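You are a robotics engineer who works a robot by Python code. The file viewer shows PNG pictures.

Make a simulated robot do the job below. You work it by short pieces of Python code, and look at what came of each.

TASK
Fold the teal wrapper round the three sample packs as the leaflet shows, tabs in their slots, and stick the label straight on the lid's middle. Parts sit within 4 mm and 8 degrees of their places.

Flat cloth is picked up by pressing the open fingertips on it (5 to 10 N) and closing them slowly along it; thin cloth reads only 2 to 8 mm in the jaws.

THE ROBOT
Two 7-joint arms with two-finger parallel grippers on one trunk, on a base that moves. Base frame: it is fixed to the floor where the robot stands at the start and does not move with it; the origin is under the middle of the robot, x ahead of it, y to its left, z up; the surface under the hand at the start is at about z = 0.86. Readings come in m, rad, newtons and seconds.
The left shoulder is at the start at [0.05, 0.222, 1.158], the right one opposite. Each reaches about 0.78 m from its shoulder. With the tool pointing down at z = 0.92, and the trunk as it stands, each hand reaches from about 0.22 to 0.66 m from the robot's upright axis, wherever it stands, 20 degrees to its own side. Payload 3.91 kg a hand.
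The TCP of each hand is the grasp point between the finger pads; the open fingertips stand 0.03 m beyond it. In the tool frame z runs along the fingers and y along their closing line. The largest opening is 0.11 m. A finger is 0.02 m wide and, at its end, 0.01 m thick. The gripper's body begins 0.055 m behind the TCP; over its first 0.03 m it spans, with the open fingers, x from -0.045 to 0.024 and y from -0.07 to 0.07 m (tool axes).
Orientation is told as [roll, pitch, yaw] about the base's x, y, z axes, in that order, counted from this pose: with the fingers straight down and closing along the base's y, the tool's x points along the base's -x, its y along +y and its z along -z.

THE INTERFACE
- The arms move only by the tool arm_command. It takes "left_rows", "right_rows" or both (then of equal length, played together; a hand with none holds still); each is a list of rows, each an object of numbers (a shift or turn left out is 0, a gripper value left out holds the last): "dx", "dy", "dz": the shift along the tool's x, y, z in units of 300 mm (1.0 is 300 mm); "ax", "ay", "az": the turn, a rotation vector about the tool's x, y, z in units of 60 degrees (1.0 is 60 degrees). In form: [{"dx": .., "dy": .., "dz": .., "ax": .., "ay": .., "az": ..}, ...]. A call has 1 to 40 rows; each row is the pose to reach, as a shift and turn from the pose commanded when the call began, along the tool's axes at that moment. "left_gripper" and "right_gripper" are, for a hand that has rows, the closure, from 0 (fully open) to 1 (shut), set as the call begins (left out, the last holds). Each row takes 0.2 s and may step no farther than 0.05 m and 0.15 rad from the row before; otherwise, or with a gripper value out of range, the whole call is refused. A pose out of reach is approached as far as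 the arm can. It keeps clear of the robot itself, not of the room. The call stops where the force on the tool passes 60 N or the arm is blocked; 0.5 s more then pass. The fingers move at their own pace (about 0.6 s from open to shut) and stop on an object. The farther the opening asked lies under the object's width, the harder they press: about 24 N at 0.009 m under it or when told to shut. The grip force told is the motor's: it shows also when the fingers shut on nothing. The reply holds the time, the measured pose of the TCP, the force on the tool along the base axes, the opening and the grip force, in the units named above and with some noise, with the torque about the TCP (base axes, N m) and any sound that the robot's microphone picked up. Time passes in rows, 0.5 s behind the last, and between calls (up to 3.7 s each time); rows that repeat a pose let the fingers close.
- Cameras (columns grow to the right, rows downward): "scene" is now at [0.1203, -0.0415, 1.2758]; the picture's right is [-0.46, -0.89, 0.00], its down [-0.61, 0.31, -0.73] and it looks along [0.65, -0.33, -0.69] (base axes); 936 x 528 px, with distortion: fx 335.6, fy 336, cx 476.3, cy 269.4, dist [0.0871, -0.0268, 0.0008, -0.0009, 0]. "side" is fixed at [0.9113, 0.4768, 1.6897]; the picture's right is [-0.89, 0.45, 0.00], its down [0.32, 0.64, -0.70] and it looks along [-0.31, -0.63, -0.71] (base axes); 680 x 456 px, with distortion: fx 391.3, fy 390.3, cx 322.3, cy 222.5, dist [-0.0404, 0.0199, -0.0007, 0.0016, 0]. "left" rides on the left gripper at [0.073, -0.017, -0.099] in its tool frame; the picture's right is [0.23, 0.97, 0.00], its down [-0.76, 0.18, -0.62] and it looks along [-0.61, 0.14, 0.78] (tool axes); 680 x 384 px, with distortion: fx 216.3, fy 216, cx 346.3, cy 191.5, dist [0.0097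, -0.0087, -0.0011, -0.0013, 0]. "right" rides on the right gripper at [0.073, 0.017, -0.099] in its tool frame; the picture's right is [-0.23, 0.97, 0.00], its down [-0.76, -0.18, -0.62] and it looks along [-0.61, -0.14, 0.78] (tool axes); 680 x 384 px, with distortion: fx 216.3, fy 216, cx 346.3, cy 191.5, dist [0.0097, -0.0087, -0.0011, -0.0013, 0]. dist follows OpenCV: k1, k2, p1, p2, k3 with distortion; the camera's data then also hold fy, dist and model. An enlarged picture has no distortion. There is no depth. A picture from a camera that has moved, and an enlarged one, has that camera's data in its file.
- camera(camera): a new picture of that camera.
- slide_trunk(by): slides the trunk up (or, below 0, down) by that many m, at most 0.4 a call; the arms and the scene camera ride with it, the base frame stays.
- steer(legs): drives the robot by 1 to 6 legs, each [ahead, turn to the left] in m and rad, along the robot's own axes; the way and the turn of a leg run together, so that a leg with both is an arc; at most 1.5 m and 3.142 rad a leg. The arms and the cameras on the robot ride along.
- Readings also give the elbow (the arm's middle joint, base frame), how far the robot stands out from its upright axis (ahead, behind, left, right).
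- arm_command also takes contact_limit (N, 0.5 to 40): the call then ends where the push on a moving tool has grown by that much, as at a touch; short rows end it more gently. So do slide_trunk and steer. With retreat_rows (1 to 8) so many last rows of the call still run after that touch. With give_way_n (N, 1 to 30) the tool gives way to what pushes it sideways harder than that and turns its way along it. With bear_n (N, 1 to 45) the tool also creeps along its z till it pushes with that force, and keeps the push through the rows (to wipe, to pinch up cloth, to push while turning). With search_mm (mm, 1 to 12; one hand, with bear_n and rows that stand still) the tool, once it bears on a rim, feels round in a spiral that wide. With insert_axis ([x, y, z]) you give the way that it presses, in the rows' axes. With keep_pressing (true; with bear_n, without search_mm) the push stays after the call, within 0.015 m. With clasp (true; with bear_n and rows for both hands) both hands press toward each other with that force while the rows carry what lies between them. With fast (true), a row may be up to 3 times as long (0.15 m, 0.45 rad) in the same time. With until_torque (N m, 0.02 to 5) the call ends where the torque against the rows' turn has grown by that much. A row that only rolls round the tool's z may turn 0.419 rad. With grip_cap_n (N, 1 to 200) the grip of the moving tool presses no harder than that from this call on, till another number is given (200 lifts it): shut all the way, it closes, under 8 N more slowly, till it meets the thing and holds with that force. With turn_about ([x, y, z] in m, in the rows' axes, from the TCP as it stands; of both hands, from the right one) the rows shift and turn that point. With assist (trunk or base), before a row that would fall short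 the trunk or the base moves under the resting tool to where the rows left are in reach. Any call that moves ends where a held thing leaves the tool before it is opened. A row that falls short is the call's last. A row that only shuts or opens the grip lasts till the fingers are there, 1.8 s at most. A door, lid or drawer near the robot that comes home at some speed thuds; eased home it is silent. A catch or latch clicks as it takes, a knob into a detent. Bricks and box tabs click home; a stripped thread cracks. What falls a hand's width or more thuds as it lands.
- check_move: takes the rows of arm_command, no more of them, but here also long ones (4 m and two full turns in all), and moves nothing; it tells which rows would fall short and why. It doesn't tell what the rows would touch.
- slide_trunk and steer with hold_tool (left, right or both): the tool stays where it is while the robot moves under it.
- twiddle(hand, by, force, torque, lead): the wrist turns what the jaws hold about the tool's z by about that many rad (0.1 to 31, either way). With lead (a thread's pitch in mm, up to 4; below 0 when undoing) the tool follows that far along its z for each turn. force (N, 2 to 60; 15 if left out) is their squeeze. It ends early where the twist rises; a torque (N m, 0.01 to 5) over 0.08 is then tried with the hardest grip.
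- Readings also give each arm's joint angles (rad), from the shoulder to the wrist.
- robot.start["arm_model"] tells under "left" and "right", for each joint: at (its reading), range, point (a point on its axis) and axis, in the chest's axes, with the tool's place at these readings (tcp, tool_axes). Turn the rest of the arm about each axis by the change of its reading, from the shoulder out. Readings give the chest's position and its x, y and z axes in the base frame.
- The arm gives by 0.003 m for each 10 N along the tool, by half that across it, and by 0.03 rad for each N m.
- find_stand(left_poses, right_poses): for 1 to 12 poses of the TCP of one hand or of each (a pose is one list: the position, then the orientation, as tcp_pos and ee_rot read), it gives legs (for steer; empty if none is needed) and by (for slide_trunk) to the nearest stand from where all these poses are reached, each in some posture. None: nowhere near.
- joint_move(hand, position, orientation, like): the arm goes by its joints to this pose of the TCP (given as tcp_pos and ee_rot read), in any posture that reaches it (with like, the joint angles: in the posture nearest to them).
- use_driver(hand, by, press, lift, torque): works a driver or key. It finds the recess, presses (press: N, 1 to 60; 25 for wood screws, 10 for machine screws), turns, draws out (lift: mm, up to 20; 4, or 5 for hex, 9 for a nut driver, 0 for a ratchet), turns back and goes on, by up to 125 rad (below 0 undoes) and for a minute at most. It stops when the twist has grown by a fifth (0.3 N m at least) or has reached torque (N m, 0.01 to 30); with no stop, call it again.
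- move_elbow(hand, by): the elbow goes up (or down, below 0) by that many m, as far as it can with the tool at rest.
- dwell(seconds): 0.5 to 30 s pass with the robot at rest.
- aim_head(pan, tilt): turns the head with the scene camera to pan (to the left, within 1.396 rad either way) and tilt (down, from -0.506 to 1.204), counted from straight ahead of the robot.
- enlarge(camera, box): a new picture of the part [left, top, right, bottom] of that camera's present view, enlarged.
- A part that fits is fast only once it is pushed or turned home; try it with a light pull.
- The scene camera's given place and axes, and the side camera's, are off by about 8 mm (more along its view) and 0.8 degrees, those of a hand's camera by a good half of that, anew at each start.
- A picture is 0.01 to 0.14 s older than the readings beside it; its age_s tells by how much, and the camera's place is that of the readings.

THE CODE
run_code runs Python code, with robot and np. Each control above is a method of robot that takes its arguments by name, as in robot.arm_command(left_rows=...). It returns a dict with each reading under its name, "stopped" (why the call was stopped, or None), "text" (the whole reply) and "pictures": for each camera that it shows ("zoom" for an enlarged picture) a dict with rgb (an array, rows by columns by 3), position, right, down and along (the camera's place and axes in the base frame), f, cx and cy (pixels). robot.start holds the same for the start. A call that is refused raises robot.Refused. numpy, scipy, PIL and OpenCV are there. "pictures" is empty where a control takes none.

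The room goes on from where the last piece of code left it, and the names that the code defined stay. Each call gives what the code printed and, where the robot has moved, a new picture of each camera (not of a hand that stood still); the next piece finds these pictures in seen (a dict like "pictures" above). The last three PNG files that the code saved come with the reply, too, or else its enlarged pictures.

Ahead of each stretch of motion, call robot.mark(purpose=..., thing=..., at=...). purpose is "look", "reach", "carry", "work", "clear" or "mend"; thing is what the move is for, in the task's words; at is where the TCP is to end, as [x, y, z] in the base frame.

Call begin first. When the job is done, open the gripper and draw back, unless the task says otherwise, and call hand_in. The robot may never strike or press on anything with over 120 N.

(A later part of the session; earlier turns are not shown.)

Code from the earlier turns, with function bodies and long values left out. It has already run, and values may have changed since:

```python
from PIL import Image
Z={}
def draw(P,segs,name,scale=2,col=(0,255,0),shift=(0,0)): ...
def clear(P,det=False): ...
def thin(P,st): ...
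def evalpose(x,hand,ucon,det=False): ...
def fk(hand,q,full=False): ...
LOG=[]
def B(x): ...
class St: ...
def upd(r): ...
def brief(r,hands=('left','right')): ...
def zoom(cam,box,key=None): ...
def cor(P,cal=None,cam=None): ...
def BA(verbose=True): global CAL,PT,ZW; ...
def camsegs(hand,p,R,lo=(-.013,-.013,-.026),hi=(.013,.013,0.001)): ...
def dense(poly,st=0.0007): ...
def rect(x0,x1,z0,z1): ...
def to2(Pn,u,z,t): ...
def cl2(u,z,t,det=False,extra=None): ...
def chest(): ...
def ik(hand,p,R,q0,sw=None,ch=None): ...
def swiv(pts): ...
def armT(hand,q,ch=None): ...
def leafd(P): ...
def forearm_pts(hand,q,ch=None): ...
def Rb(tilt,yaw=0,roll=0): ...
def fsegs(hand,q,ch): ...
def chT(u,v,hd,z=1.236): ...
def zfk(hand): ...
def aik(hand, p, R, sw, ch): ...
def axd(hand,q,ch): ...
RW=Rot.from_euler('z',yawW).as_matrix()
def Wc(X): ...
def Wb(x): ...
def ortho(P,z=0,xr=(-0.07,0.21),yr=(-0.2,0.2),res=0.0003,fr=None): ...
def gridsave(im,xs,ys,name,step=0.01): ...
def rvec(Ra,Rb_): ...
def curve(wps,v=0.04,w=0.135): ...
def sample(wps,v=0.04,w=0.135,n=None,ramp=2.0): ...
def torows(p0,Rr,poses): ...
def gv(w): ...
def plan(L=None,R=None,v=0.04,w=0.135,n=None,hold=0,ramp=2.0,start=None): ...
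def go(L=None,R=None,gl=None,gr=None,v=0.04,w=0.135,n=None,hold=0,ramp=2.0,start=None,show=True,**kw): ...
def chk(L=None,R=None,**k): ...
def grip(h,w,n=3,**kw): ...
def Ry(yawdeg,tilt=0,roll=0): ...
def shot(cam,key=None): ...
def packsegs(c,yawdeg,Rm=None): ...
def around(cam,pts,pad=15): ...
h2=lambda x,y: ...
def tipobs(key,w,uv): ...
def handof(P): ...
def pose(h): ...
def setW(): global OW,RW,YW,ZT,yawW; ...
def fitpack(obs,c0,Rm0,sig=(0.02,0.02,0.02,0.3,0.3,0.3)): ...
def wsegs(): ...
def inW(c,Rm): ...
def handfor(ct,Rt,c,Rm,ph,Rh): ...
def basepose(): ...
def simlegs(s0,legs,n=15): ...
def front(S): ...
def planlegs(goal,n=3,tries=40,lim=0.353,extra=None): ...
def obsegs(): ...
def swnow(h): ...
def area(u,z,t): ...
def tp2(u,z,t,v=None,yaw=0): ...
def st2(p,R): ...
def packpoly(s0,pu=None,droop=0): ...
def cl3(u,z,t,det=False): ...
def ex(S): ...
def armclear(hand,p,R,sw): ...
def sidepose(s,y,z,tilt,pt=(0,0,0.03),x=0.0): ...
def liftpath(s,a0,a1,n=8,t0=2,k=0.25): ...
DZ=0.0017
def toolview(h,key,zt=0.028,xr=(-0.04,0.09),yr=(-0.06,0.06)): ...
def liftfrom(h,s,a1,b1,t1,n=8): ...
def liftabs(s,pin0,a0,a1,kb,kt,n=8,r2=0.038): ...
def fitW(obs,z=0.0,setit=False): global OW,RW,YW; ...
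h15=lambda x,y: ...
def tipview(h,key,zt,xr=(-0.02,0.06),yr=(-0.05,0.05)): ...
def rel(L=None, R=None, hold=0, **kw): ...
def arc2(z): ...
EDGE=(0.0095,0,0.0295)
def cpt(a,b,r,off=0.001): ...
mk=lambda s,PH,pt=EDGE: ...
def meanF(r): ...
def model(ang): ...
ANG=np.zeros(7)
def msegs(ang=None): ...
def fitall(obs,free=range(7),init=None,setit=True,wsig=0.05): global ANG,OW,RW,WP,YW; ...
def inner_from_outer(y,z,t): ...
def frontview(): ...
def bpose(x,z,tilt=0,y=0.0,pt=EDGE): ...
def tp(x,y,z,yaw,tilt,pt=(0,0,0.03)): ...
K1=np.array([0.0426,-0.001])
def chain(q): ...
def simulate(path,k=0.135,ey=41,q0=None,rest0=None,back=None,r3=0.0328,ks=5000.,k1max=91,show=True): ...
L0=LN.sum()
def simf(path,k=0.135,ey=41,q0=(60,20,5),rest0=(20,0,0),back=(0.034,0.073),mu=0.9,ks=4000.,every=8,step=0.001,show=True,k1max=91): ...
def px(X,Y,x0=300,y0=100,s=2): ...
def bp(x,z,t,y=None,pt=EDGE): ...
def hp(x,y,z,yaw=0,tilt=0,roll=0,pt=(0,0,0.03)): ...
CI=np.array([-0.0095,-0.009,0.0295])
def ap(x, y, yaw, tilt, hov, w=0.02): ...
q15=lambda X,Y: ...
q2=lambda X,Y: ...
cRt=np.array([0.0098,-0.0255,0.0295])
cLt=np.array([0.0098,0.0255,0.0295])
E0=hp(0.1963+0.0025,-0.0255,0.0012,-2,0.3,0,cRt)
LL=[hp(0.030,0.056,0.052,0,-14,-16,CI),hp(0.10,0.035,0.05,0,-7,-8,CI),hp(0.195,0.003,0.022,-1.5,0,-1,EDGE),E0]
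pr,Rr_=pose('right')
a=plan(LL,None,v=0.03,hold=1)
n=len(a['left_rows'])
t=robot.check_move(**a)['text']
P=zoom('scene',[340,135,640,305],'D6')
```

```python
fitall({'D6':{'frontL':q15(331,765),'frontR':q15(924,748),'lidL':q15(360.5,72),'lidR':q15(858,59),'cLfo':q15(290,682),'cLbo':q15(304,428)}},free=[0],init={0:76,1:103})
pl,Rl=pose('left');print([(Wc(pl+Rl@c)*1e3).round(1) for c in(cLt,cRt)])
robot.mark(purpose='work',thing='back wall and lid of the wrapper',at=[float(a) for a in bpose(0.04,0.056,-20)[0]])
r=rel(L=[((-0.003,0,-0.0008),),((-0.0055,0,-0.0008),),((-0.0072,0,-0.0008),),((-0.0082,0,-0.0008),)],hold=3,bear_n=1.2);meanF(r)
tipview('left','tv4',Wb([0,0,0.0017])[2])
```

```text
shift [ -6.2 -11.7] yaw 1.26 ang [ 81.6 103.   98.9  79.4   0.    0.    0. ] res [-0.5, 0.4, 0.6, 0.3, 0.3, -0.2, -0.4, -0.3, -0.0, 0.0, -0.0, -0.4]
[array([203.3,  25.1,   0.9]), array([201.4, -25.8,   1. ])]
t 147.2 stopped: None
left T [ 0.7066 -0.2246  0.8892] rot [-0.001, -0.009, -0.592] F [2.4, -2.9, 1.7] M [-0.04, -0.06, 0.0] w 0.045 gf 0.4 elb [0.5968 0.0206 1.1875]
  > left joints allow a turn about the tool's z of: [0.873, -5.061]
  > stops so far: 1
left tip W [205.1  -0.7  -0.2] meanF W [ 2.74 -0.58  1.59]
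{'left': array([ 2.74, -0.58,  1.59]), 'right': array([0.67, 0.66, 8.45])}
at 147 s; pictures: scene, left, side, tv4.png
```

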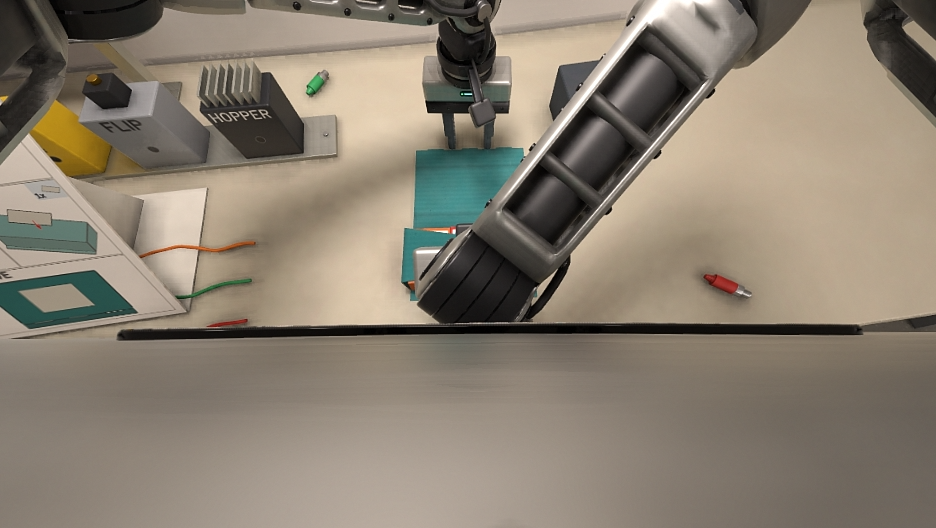

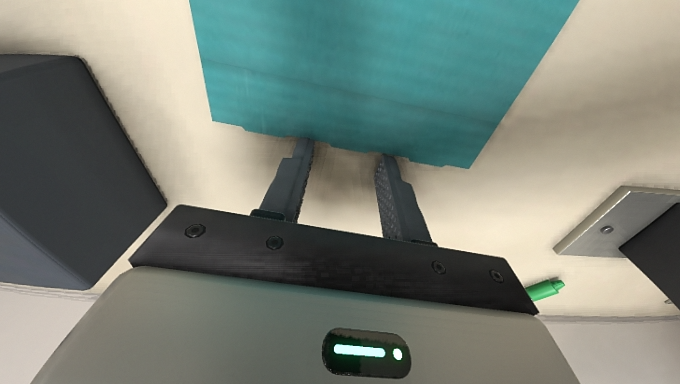

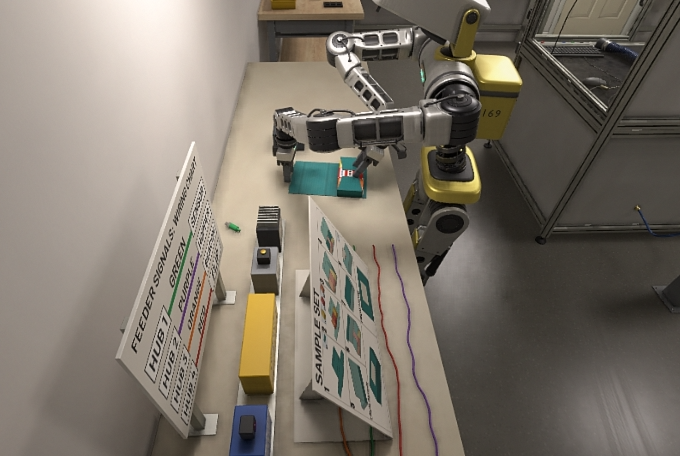

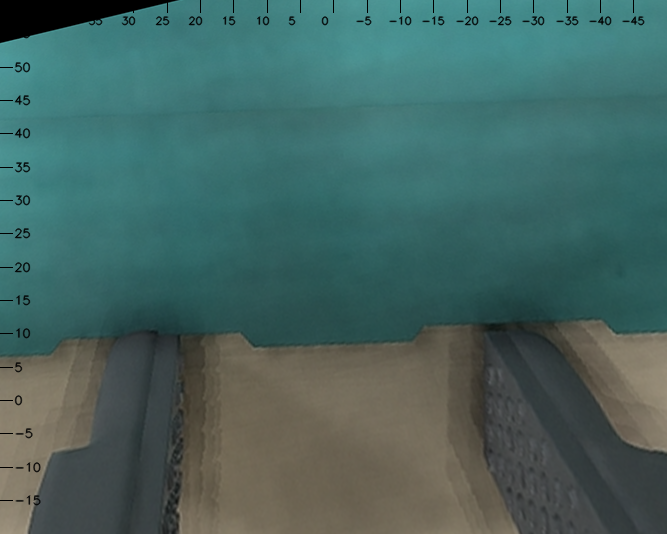

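```python
pl,Rl=pose('left');c0=Wc(pl+Rl@cRt);print(c0*1e3)
CM=hp(*c0,-2,0.3,0,cRt)      # stands for the commanded pose; rows are relative to it
def run(ps,hold=0,**kw):
    global CM
    a={'left_rows':torows(*CM,ps+[ps[-1]]*hold)};r=upd(robot.arm_command(**a,**kw));LOG.append({k:x for k,x in r.items() if k!='pictures'});brief(r,['left']);meanF(r)
    if r['stopped'] is None: CM=ps[-1]
    pl,Rl=pose('left');print('L,R finger',[(Wc(pl+Rl@c)*1e3).round(1) for c in(cLt,cRt)],'cmd-meas',(RW.T@(CM[0]-pl)*1e3).round(1));return r
ps=[]
for z,pre,ro in((0.0003,0.0006,0),(0.002,0.0012,-1),(0.006,0.0016,-4),(0.011,0.0018,-8),(0.015,0.0018,-11)):
    ps.append(hp(c0[0]-pre-1.4*z*z/(2*L0),c0[1],c0[2]+z,-2,0.3,ro,cRt))
r=run(ps,hold=2)
P=zoom('left',[270,100,430,190],'L11');Image.fromarray(P['rgb']).save('d0.png')
P=zoom('side',[270,140,350,194],'S10');Image.fromarray(P['rgb']).save('d1.png')
```

```text
[194.4038 -25.8475   0.2283]
t 148.7 stopped: None
left T [ 0.7037 -0.2169  0.8984] rot [-0.19, -0.009, -0.591] F [3.0, -0.3, 0.3] M [0.02, -0.07, -0.07] w 0.0455 gf 0.4 elb [0.5917 0.0667 1.1842]
  > left joints allow a turn about the tool's z of: [0.873, -5.061]
  > stops so far: 1
{'left': array([3.  , 0.61, 0.35]), 'right': array([-0.85,  0.26,  8.69])}
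L,R finger [array([194.3,  26. ,   4.9]), array([192.4, -24. ,  14.4])] cmd-meas [-0.7 -1.7  0.6]
at 149 s; pictures: scene, left, side, d0.png, d1.png
```

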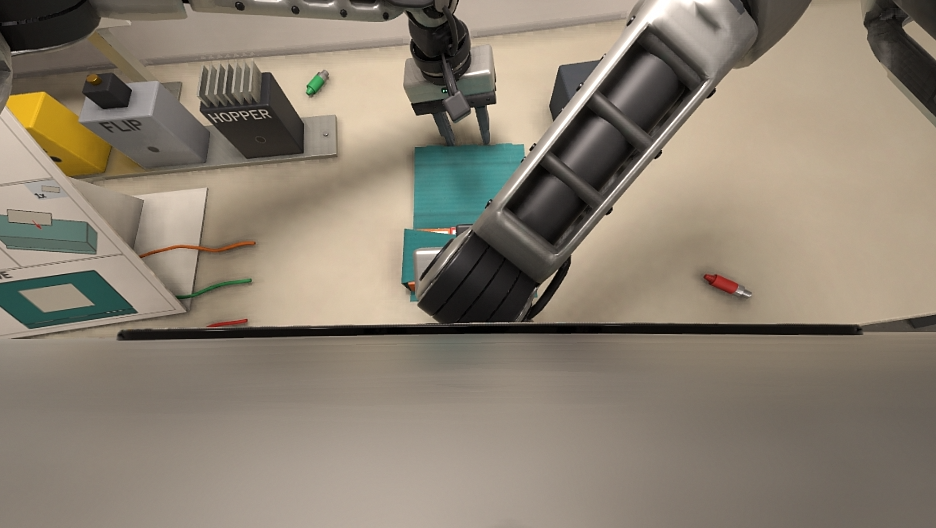

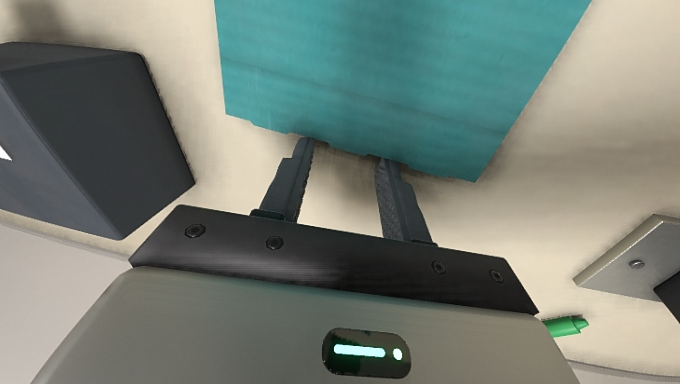

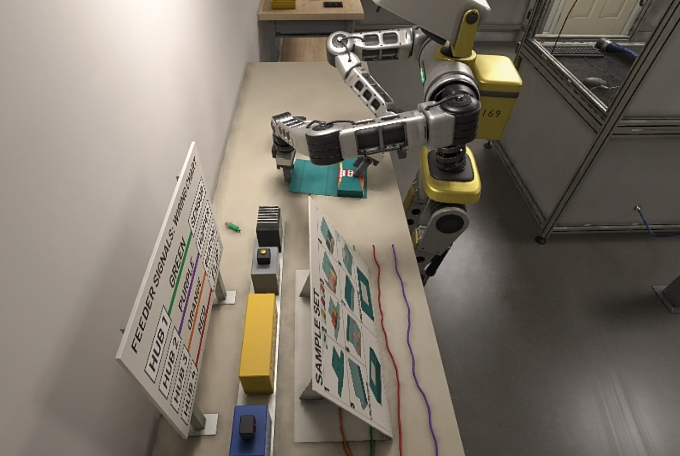

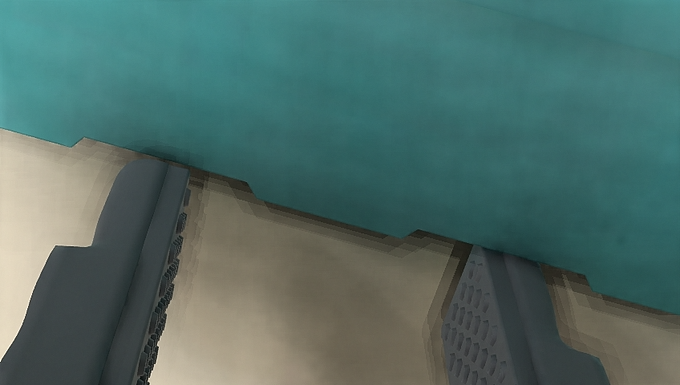

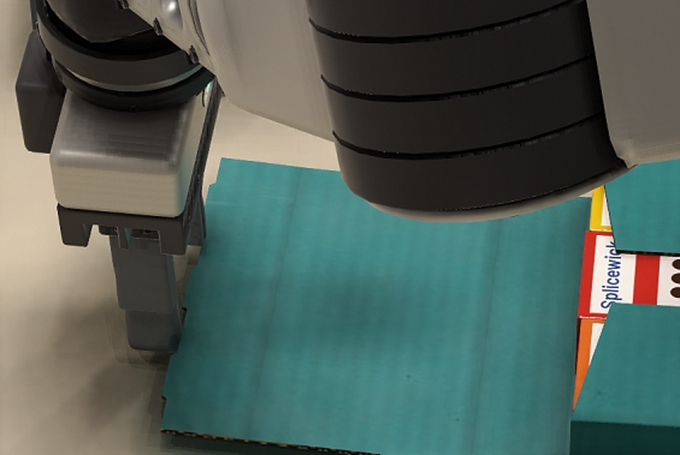

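```python
cL2=np.array([0.0098,0.0272,0.0197])
cr=Wc(CM[0]+CM[1]@cRt)
p1=hp(*cr,0.3,0.3,-11,cRt);p2=hp(cr[0]+0.0003,cr[1],cr[2],2.3,0.3,-11,cRt);cl=Wc(p2[0]+p2[1]@cL2);print(cl*1e3)
def ex(z,g=1.3): return cl[0]-g*(np.sqrt(L0**2-0.015**2)-np.sqrt(L0**2-z**2))
ps=[p1,p2]
for z,yw,tl,ro in((0.019,2.3,0,-8),(0.024,2.3,-1,-4),(0.030,2.0,-3,0),(0.038,0.8,-6,0),(0.047,0,-10,0),(0.055,0,-14,0)):
    ps.append(hp(ex(z),cl[1],cl[2]+z-0.015,yw,tl,ro,cL2))
print([round(ex(z)*1e3,1) for z in(.019,.03,.047,.055)])
r=run(ps,hold=2)
P=zoom('left',[270,100,430,190],'L11');Image.fromarray(P['rgb']).save('d0.png')
P=zoom('side',[270,130,380,204],'S10');Image.fromarray(P['rgb']).save('d1.png')
```

```text
[189.6766  27.7089  14.7925]
[np.float64(189.1), np.float64(186.8), np.float64(181.1), np.float64(177.4)]
t 150.9 stopped: None
left T [ 0.6935 -0.2212  0.9332] rot [0.002, 0.241, -0.553] F [2.3, -1.1, 1.0] M [0.0, -0.06, -0.05] w 0.0453 gf 0.3 elb [0.5935 0.0123 1.1963]
  > left joints allow a turn about the tool's z of: [0.698, -5.411]
  > stops so far: 1
{'left': array([4.64, 0.72, 1.39]), 'right': array([-4.71, -0.21,  9.04])}
L,R finger [array([174.5,  27.1,  47.1]), array([174.6, -23.9,  47. ])] cmd-meas [ 0.6 -1.  -1.8]
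at 151 s; pictures: scene, left, side, d0.png, d1.png
```

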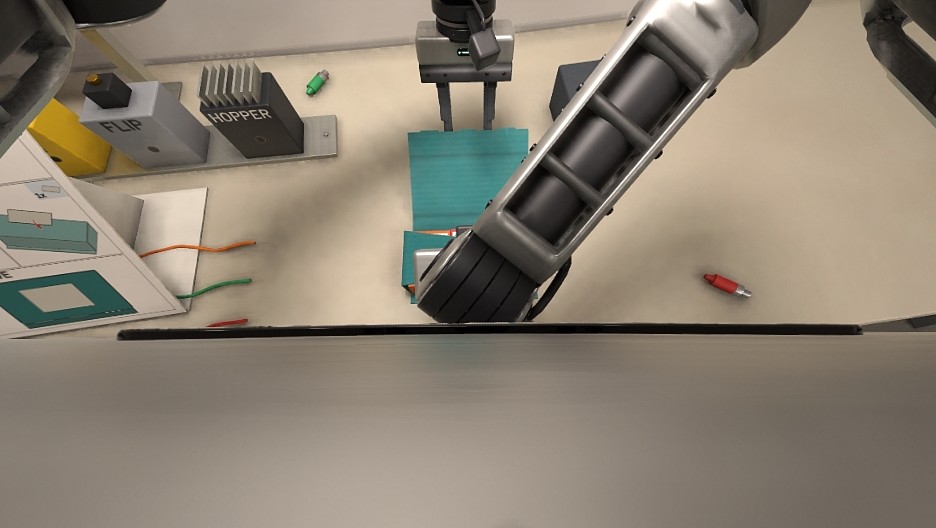

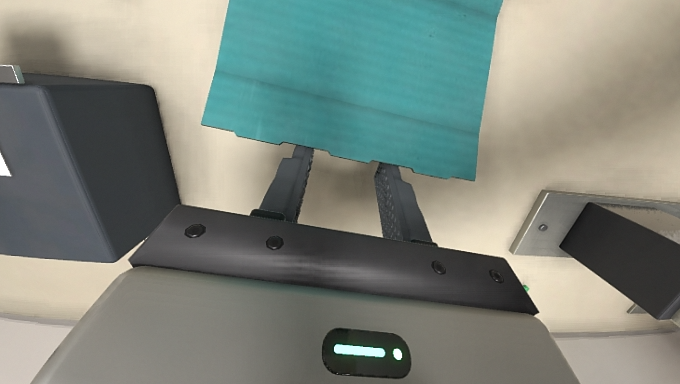

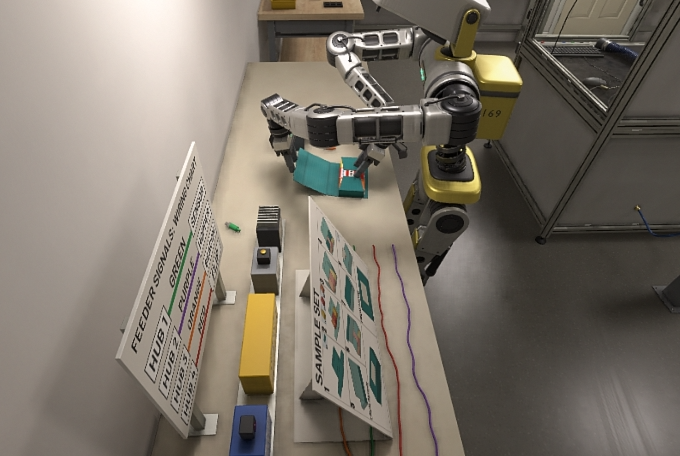

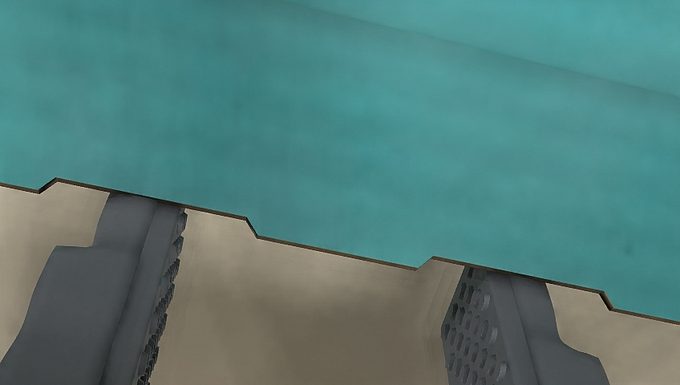

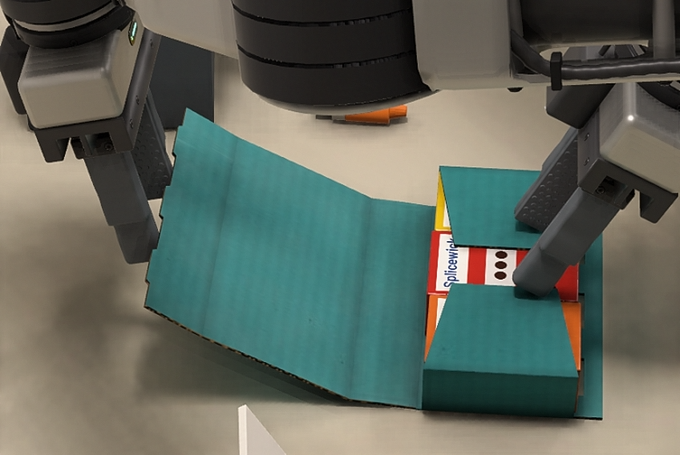

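```python
P=zoom('scene',[340,115,640,315],'D7');Image.fromarray(P['rgb']).resize((int(P['rgb'].shape[1]*1.5),int(P['rgb'].shape[0]*1.5)),Image.BICUBIC).save('d0.png')
P=zoom('right',[170,10,520,208],'R10');draw(cor(Z['R10']),msegs(),'d1.png',2)
```

```text
at 151 s; pictures: d0.png, d1.png
```

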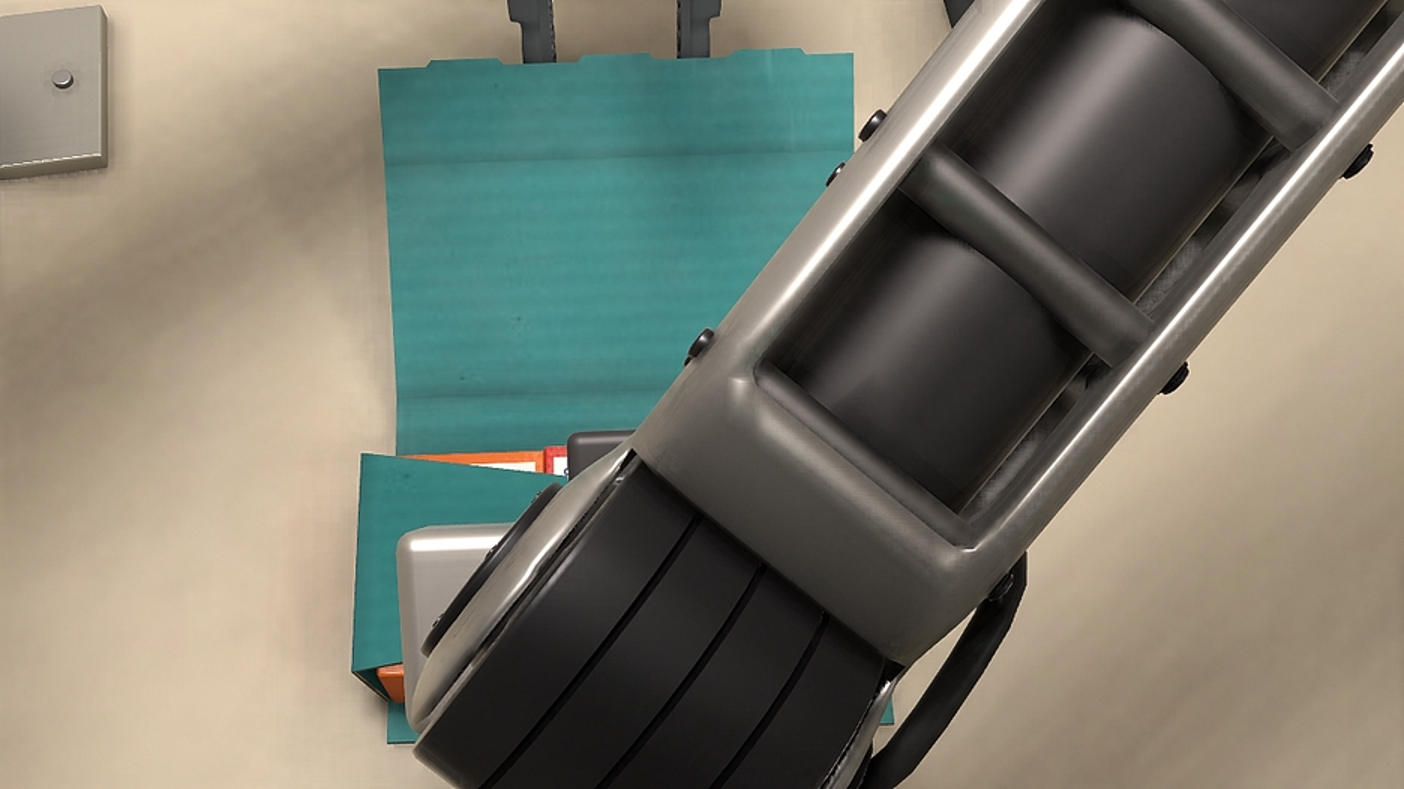

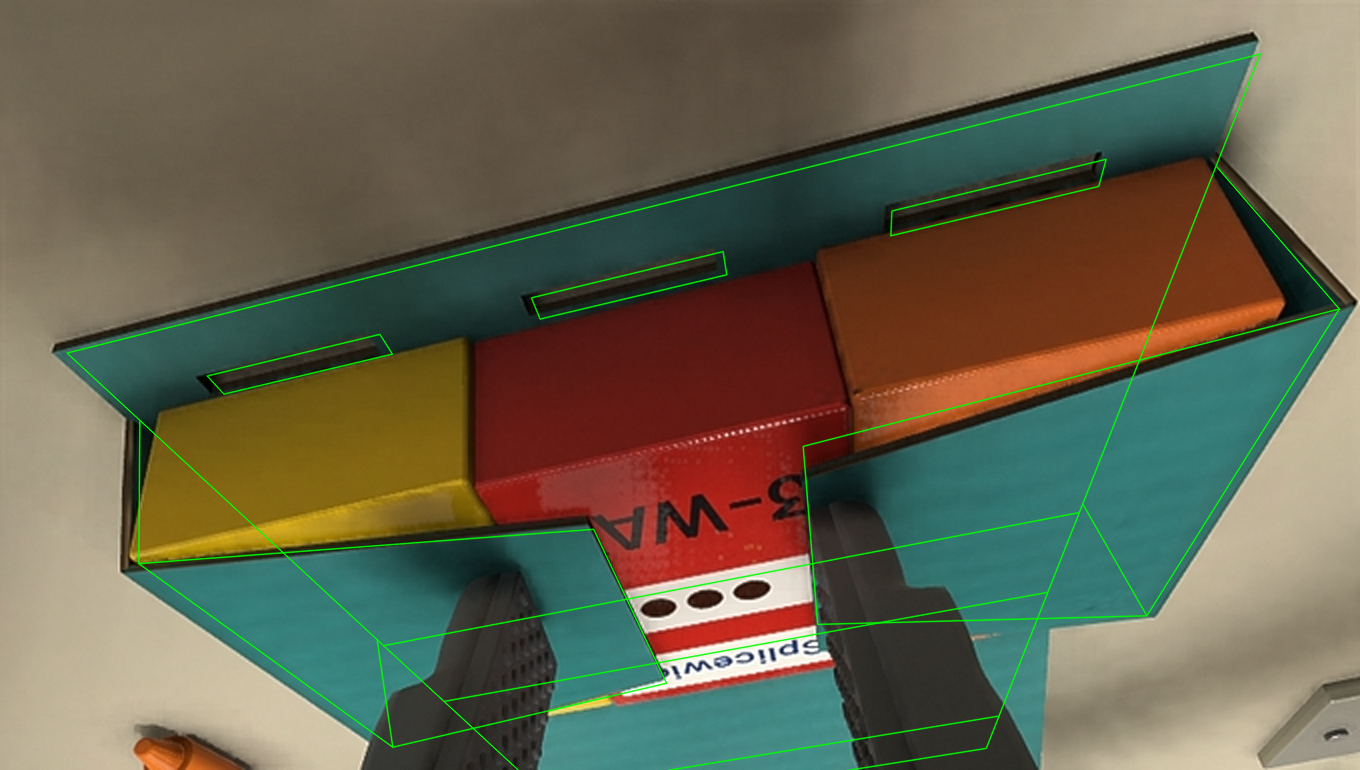

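```python
sq=lambda X,Y:px(X,Y,0,0,1)
ANG[1]=180-ANG[0]
fitall({'D7':{'frontL':q15(387,742),'frontR':q15(893,723),'lidL':q15(378,69),'lidR':q15(853,53),'k2L':q15(385,166),'k1L':q15(397,400),'cLfo':q15(352,670),'cLbo':q15(361,453)},
        'S10':{'k1Lo':sq(348,401),'lidL':sq(146,306),'lidR':sq(187,108),'k1R':sq(372,199),'frontL':sq(601,417)}},free=[0,4,5,6],init={4:3,5:20,6:6})
print(Wc(CM[0]+CM[1]@cL2)*1e3)
def cmW(pt): return Wc(CM[0]+CM[1]@np.array(pt))
e=cmW((0.0098,0,0.0197));rad=np.hypot(e[0]-K1[0],e[2]-K1[1]-DZ);th0=np.degrees(np.arctan2(e[2]-K1[1]-DZ,e[0]-K1[0]));print(e*1e3,rad,th0)
C2=(0.0098,0,0.0197)
PB=[hp(K1[0]+(rad-d)*np.cos(np.radians(th)),e[1],K1[1]+DZ+(rad-d)*np.sin(np.radians(th)),0,tl,0,C2) for th,tl,d in((29,-20,0),(37,-24,0.0003),(45,-27,0.001))]
PB+=[hp(0.118,e[1],0.100,0,-26,0,EDGE),hp(0.095,e[1],0.091,0,-24,0,EDGE),hp(0.068,e[1],0.074,0,-22,0,EDGE),hp(0.043,e[1],0.057,0,-20,0,EDGE)]
a=plan(PB,v=0.012,start={'left':CM});print(len(a['left_rows']),robot.check_move(**a)['text'])
```

```text
shift [ -9.8 -12. ] yaw 1.81 ang [81.3 98.4 98.9 79.4  5.3 20.1  9.8] res [-0.0, -0.5, 1.3, -0.8, -0.1, 0.5, 0.6, 0.4, 0.1, -1.1, -0.1, -1.8, -0.2, 0.4, 0.2, -0.5, 0.3, 1.5, -0.1, 0.1, 0.4, 0.2, -0.2, -0.5, 2.3, 1.7]
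[181.2878  26.2099  54.7925]
[181.0249  -0.9888  54.7925] 0.14861847696380334 21.34414463190293
17 every row is in reach
at 151 s; pictures: scene, side
```

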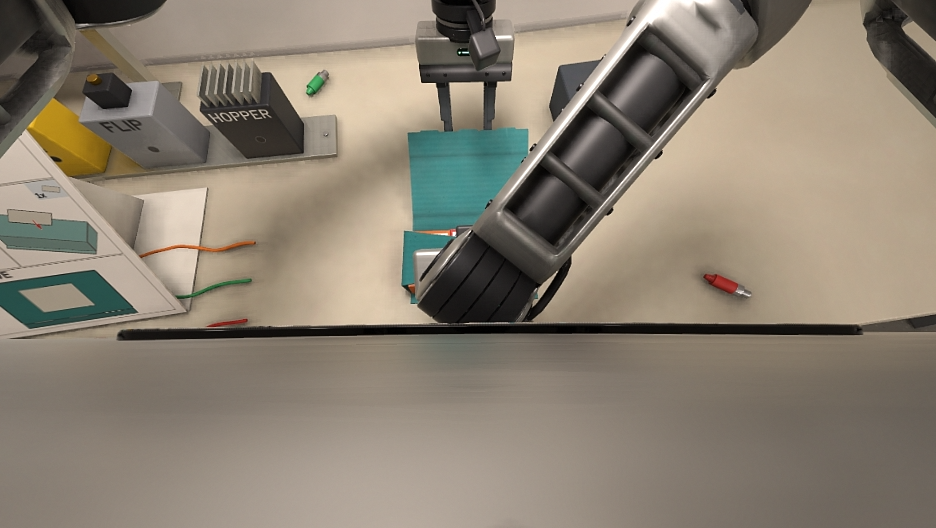

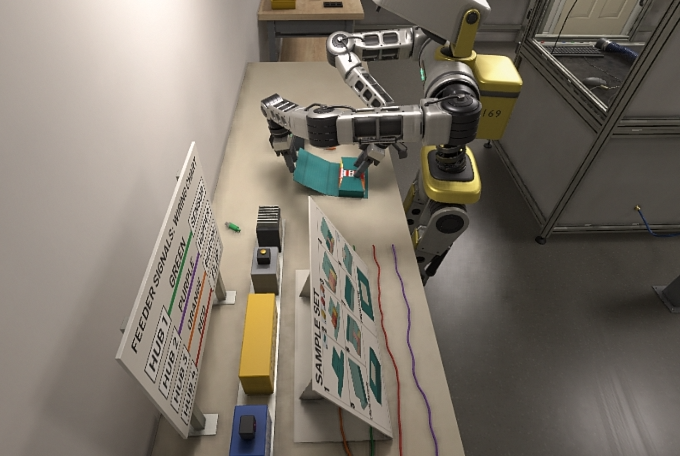

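```python
def gc(ps,hold=0,v=0.04,w=0.135,n=None,ramp=2.0,**kw):
    return run(sample([CM]+list(ps),v,w,n,ramp),hold=hold,**kw)
r=gc(PB,v=0.012,hold=3)
P=zoom('side',[290,130,400,204],'S10');Image.fromarray(P['rgb']).save('d1.png')
P=zoom('scene',[340,115,640,315],'D7');Image.fromarray(P['rgb']).resize((int(P['rgb'].shape[1]*1.5),int(P['rgb'].shape[0]*1.5)),Image.BICUBIC).save('d0.png')
```

```text
t 155.0 stopped: None
left T [ 0.5592 -0.2066  0.9405] rot [-0.001, 0.351, -0.545] F [1.1, -1.0, 0.5] M [-0.04, 0.02, 0.02] w 0.0452 gf 0.1 elb [0.5955 0.0646 1.1987]
  > left joints allow a turn about the tool's z of: [1.222, -5.236]
  > stops so far: 1
{'left': array([ 1.29, -0.78,  0.45]), 'right': array([-3.36,  0.63,  8.39])}
L,R finger [array([42.8, 24. , 55. ]), array([ 42.9, -27. ,  54.9])] cmd-meas [-0.2  0.5  2.2]
at 155 s; pictures: scene, left, side, d1.png, d0.png
```

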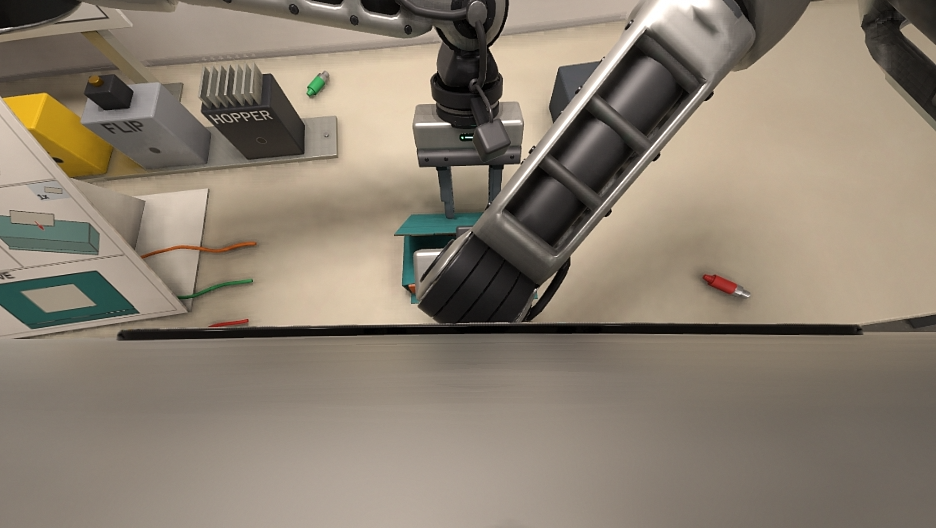

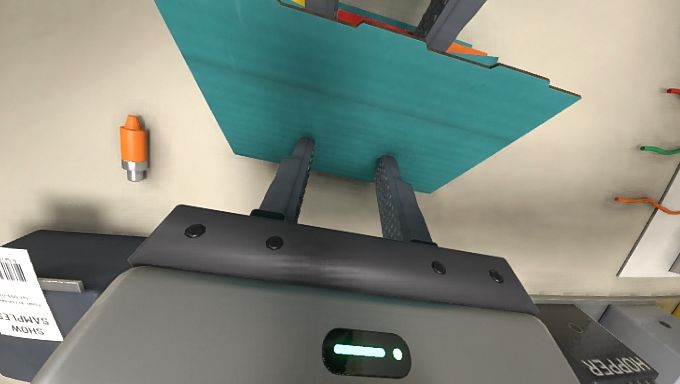

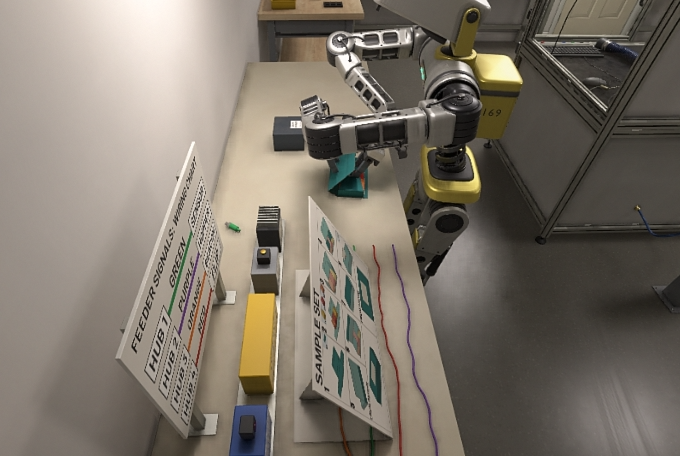

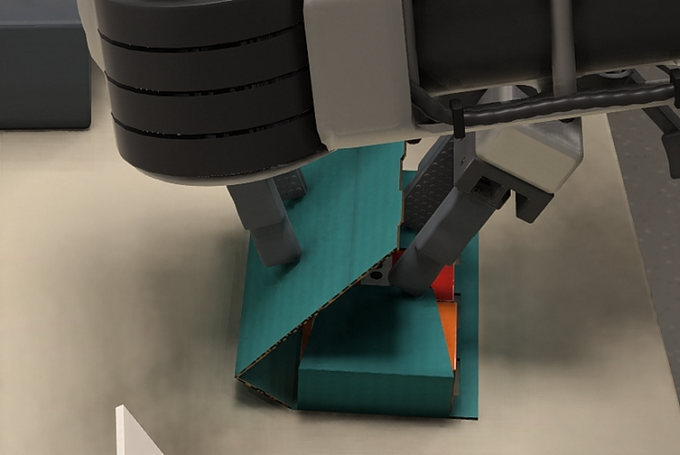

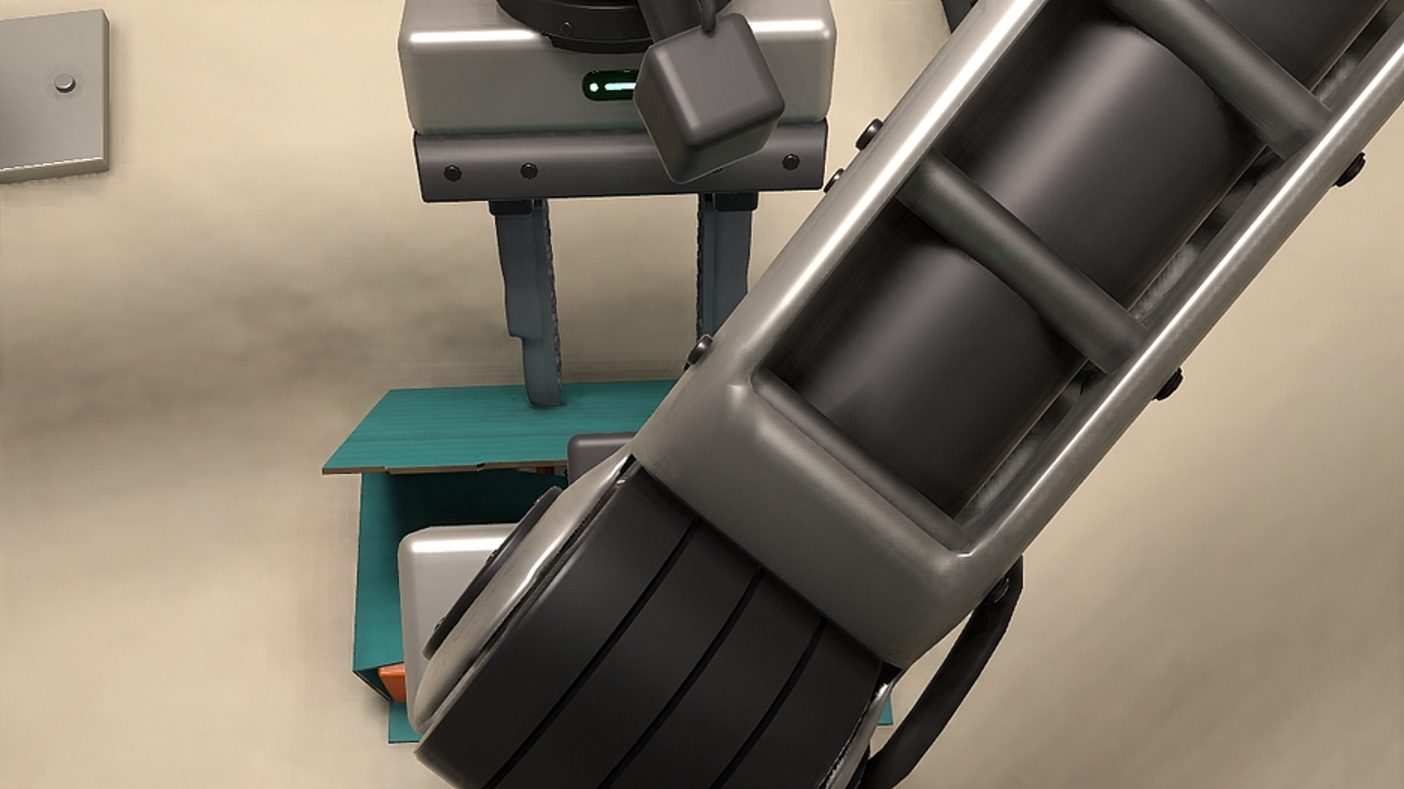

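```python
P=shot('left','L12')
fitall({'D7':{'frontL':q15(388,741),'frontR':q15(892,723),'k3Lo':q15(323,469),'k1Lo':q15(390,390),'cLfo':q15(353,670)},
        'S10':{'k1Lo':sq(236,376),'k3Lo':sq(397,246),'frontL':sq(478,417),'k0L':sq(297,408)},
        'L12':{'k1Ro':(233,153),'k1Lo':(430,193),'k3Lo':(581,97)}},free=[0,4,5,6],init={4:45,5:65,6:3})
print(chain(np.radians(ANG[4:]))*1e3)
draw(cor(Z['S10']),msegs(),'d1.png',2);draw(cor(Z['L12']),msegs(),'d0.png',2)
```

```text
shift [ -9.8 -12.5] yaw 1.63 ang [80.5 98.4 98.9 79.4 35.5 89.  26. ] res [0.9, 0.7, 2.2, 0.8, 1.0, 0.3, 1.2, -0.5, 0.1, 1.3, 0.4, -0.2, 0.1, 2.5, 1.9, 1.1, -3.9, -0.7, 0.4, 0.8, 1.1, 1.3, 2.1, 1.5]
[[ 42.6     -1.    ]
 [ 71.4318  19.5399]
 [ 23.0777  90.0532]
 [ -5.4501 106.2398]]
at 155 s; pictures: d1.png, d0.png
```

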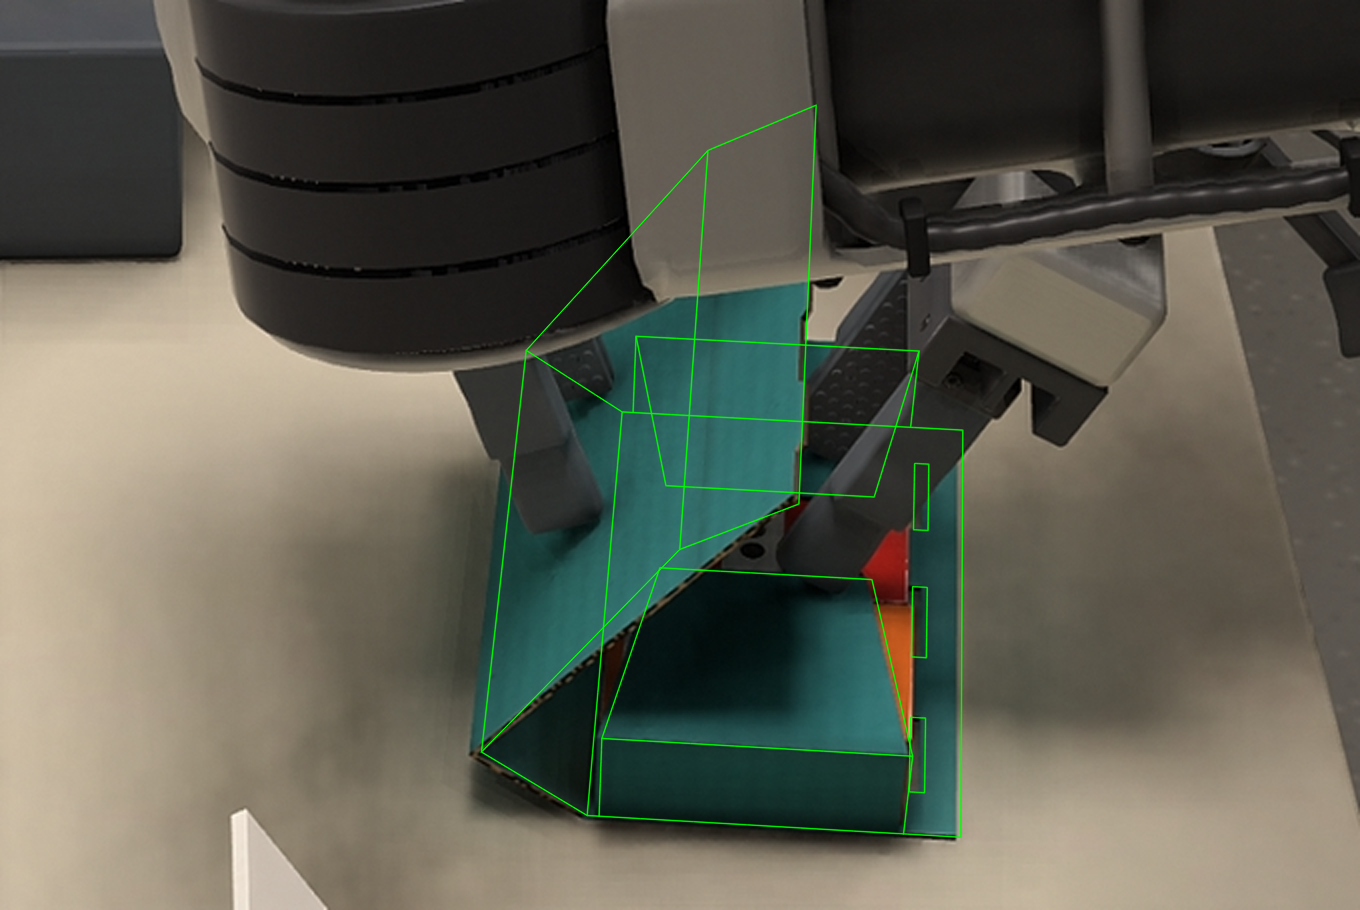

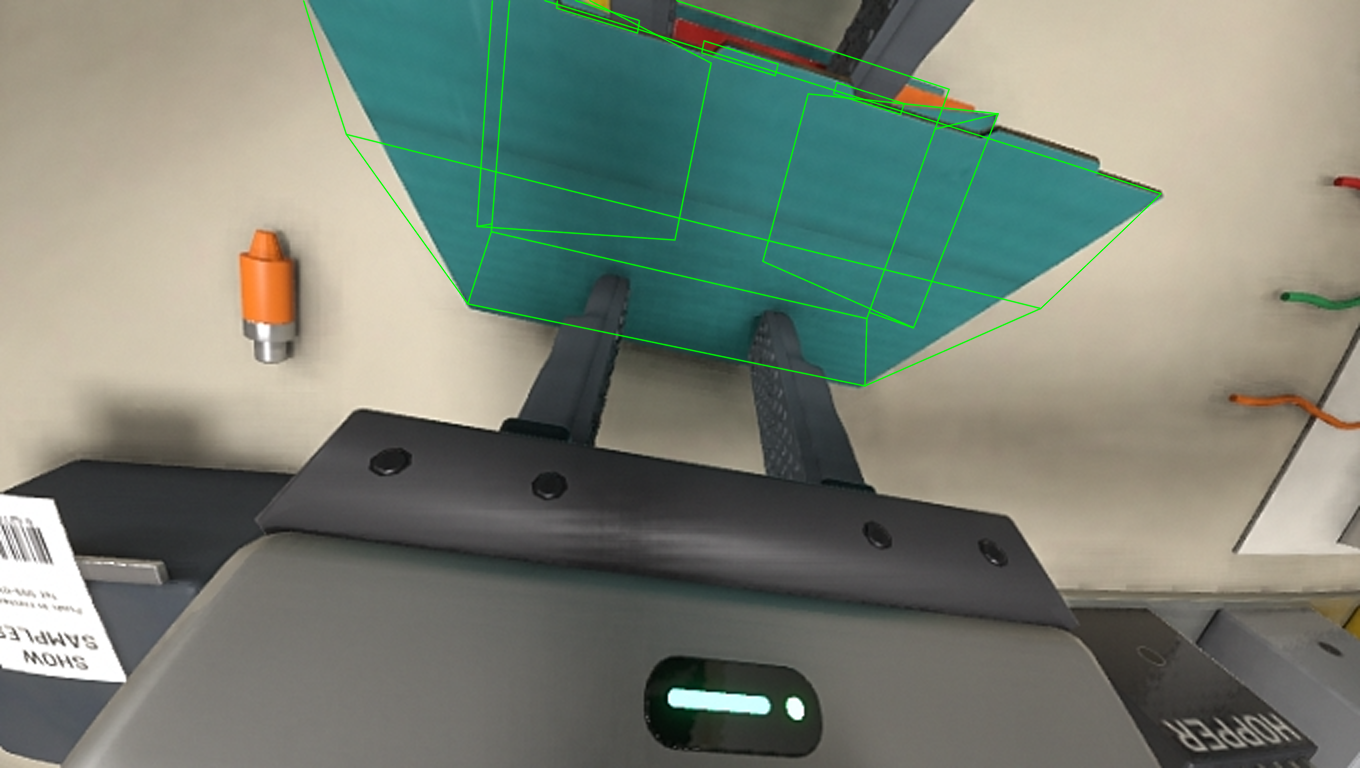

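```python
PB=[hp(0.075,0,0.078,0,-20,0,EDGE),hp(0.110,0,0.094,0,-20,0,EDGE),hp(0.150,0,0.103,0,-20,0,EDGE)]
robot.mark(purpose='reach',thing='front wall of the wrapper',at=[float(a) for a in PB[-1][0]])
r=gc(PB,v=0.014,hold=2)
P=zoom('side',[280,130,390,204],'S10');Image.fromarray(P['rgb']).save('d1.png')
P=zoom('scene',[340,95,640,315],'D7');Image.fromarray(P['rgb']).resize((int(P['rgb'].shape[1]*1.5),int(P['rgb'].shape[0]*1.5)),Image.BICUBIC).save('d0.png')
P=shot('left','L12')
```

```text
t 158.0 stopped: None
left T [ 0.6654 -0.2179  0.9876] rot [0.001, 0.351, -0.545] F [-0.1, 0.7, 0.5] M [-0.02, 0.02, 0.01] w 0.0452 gf 0.0 elb [0.5968 0.0265 1.2184]
  > left joints allow a turn about the tool's z of: [0.873, -5.411]
  > stops so far: 1
{'left': array([ 0.04,  0.24, -0.27]), 'right': array([-2.72,  0.39,  8.7 ])}
L,R finger [array([147.4,  25.6, 103.1]), array([147.6, -25.4, 103. ])] cmd-meas [ 2.2 -0.2  0.1]
at 158 s; pictures: scene, left, side, d1.png, d0.png
```

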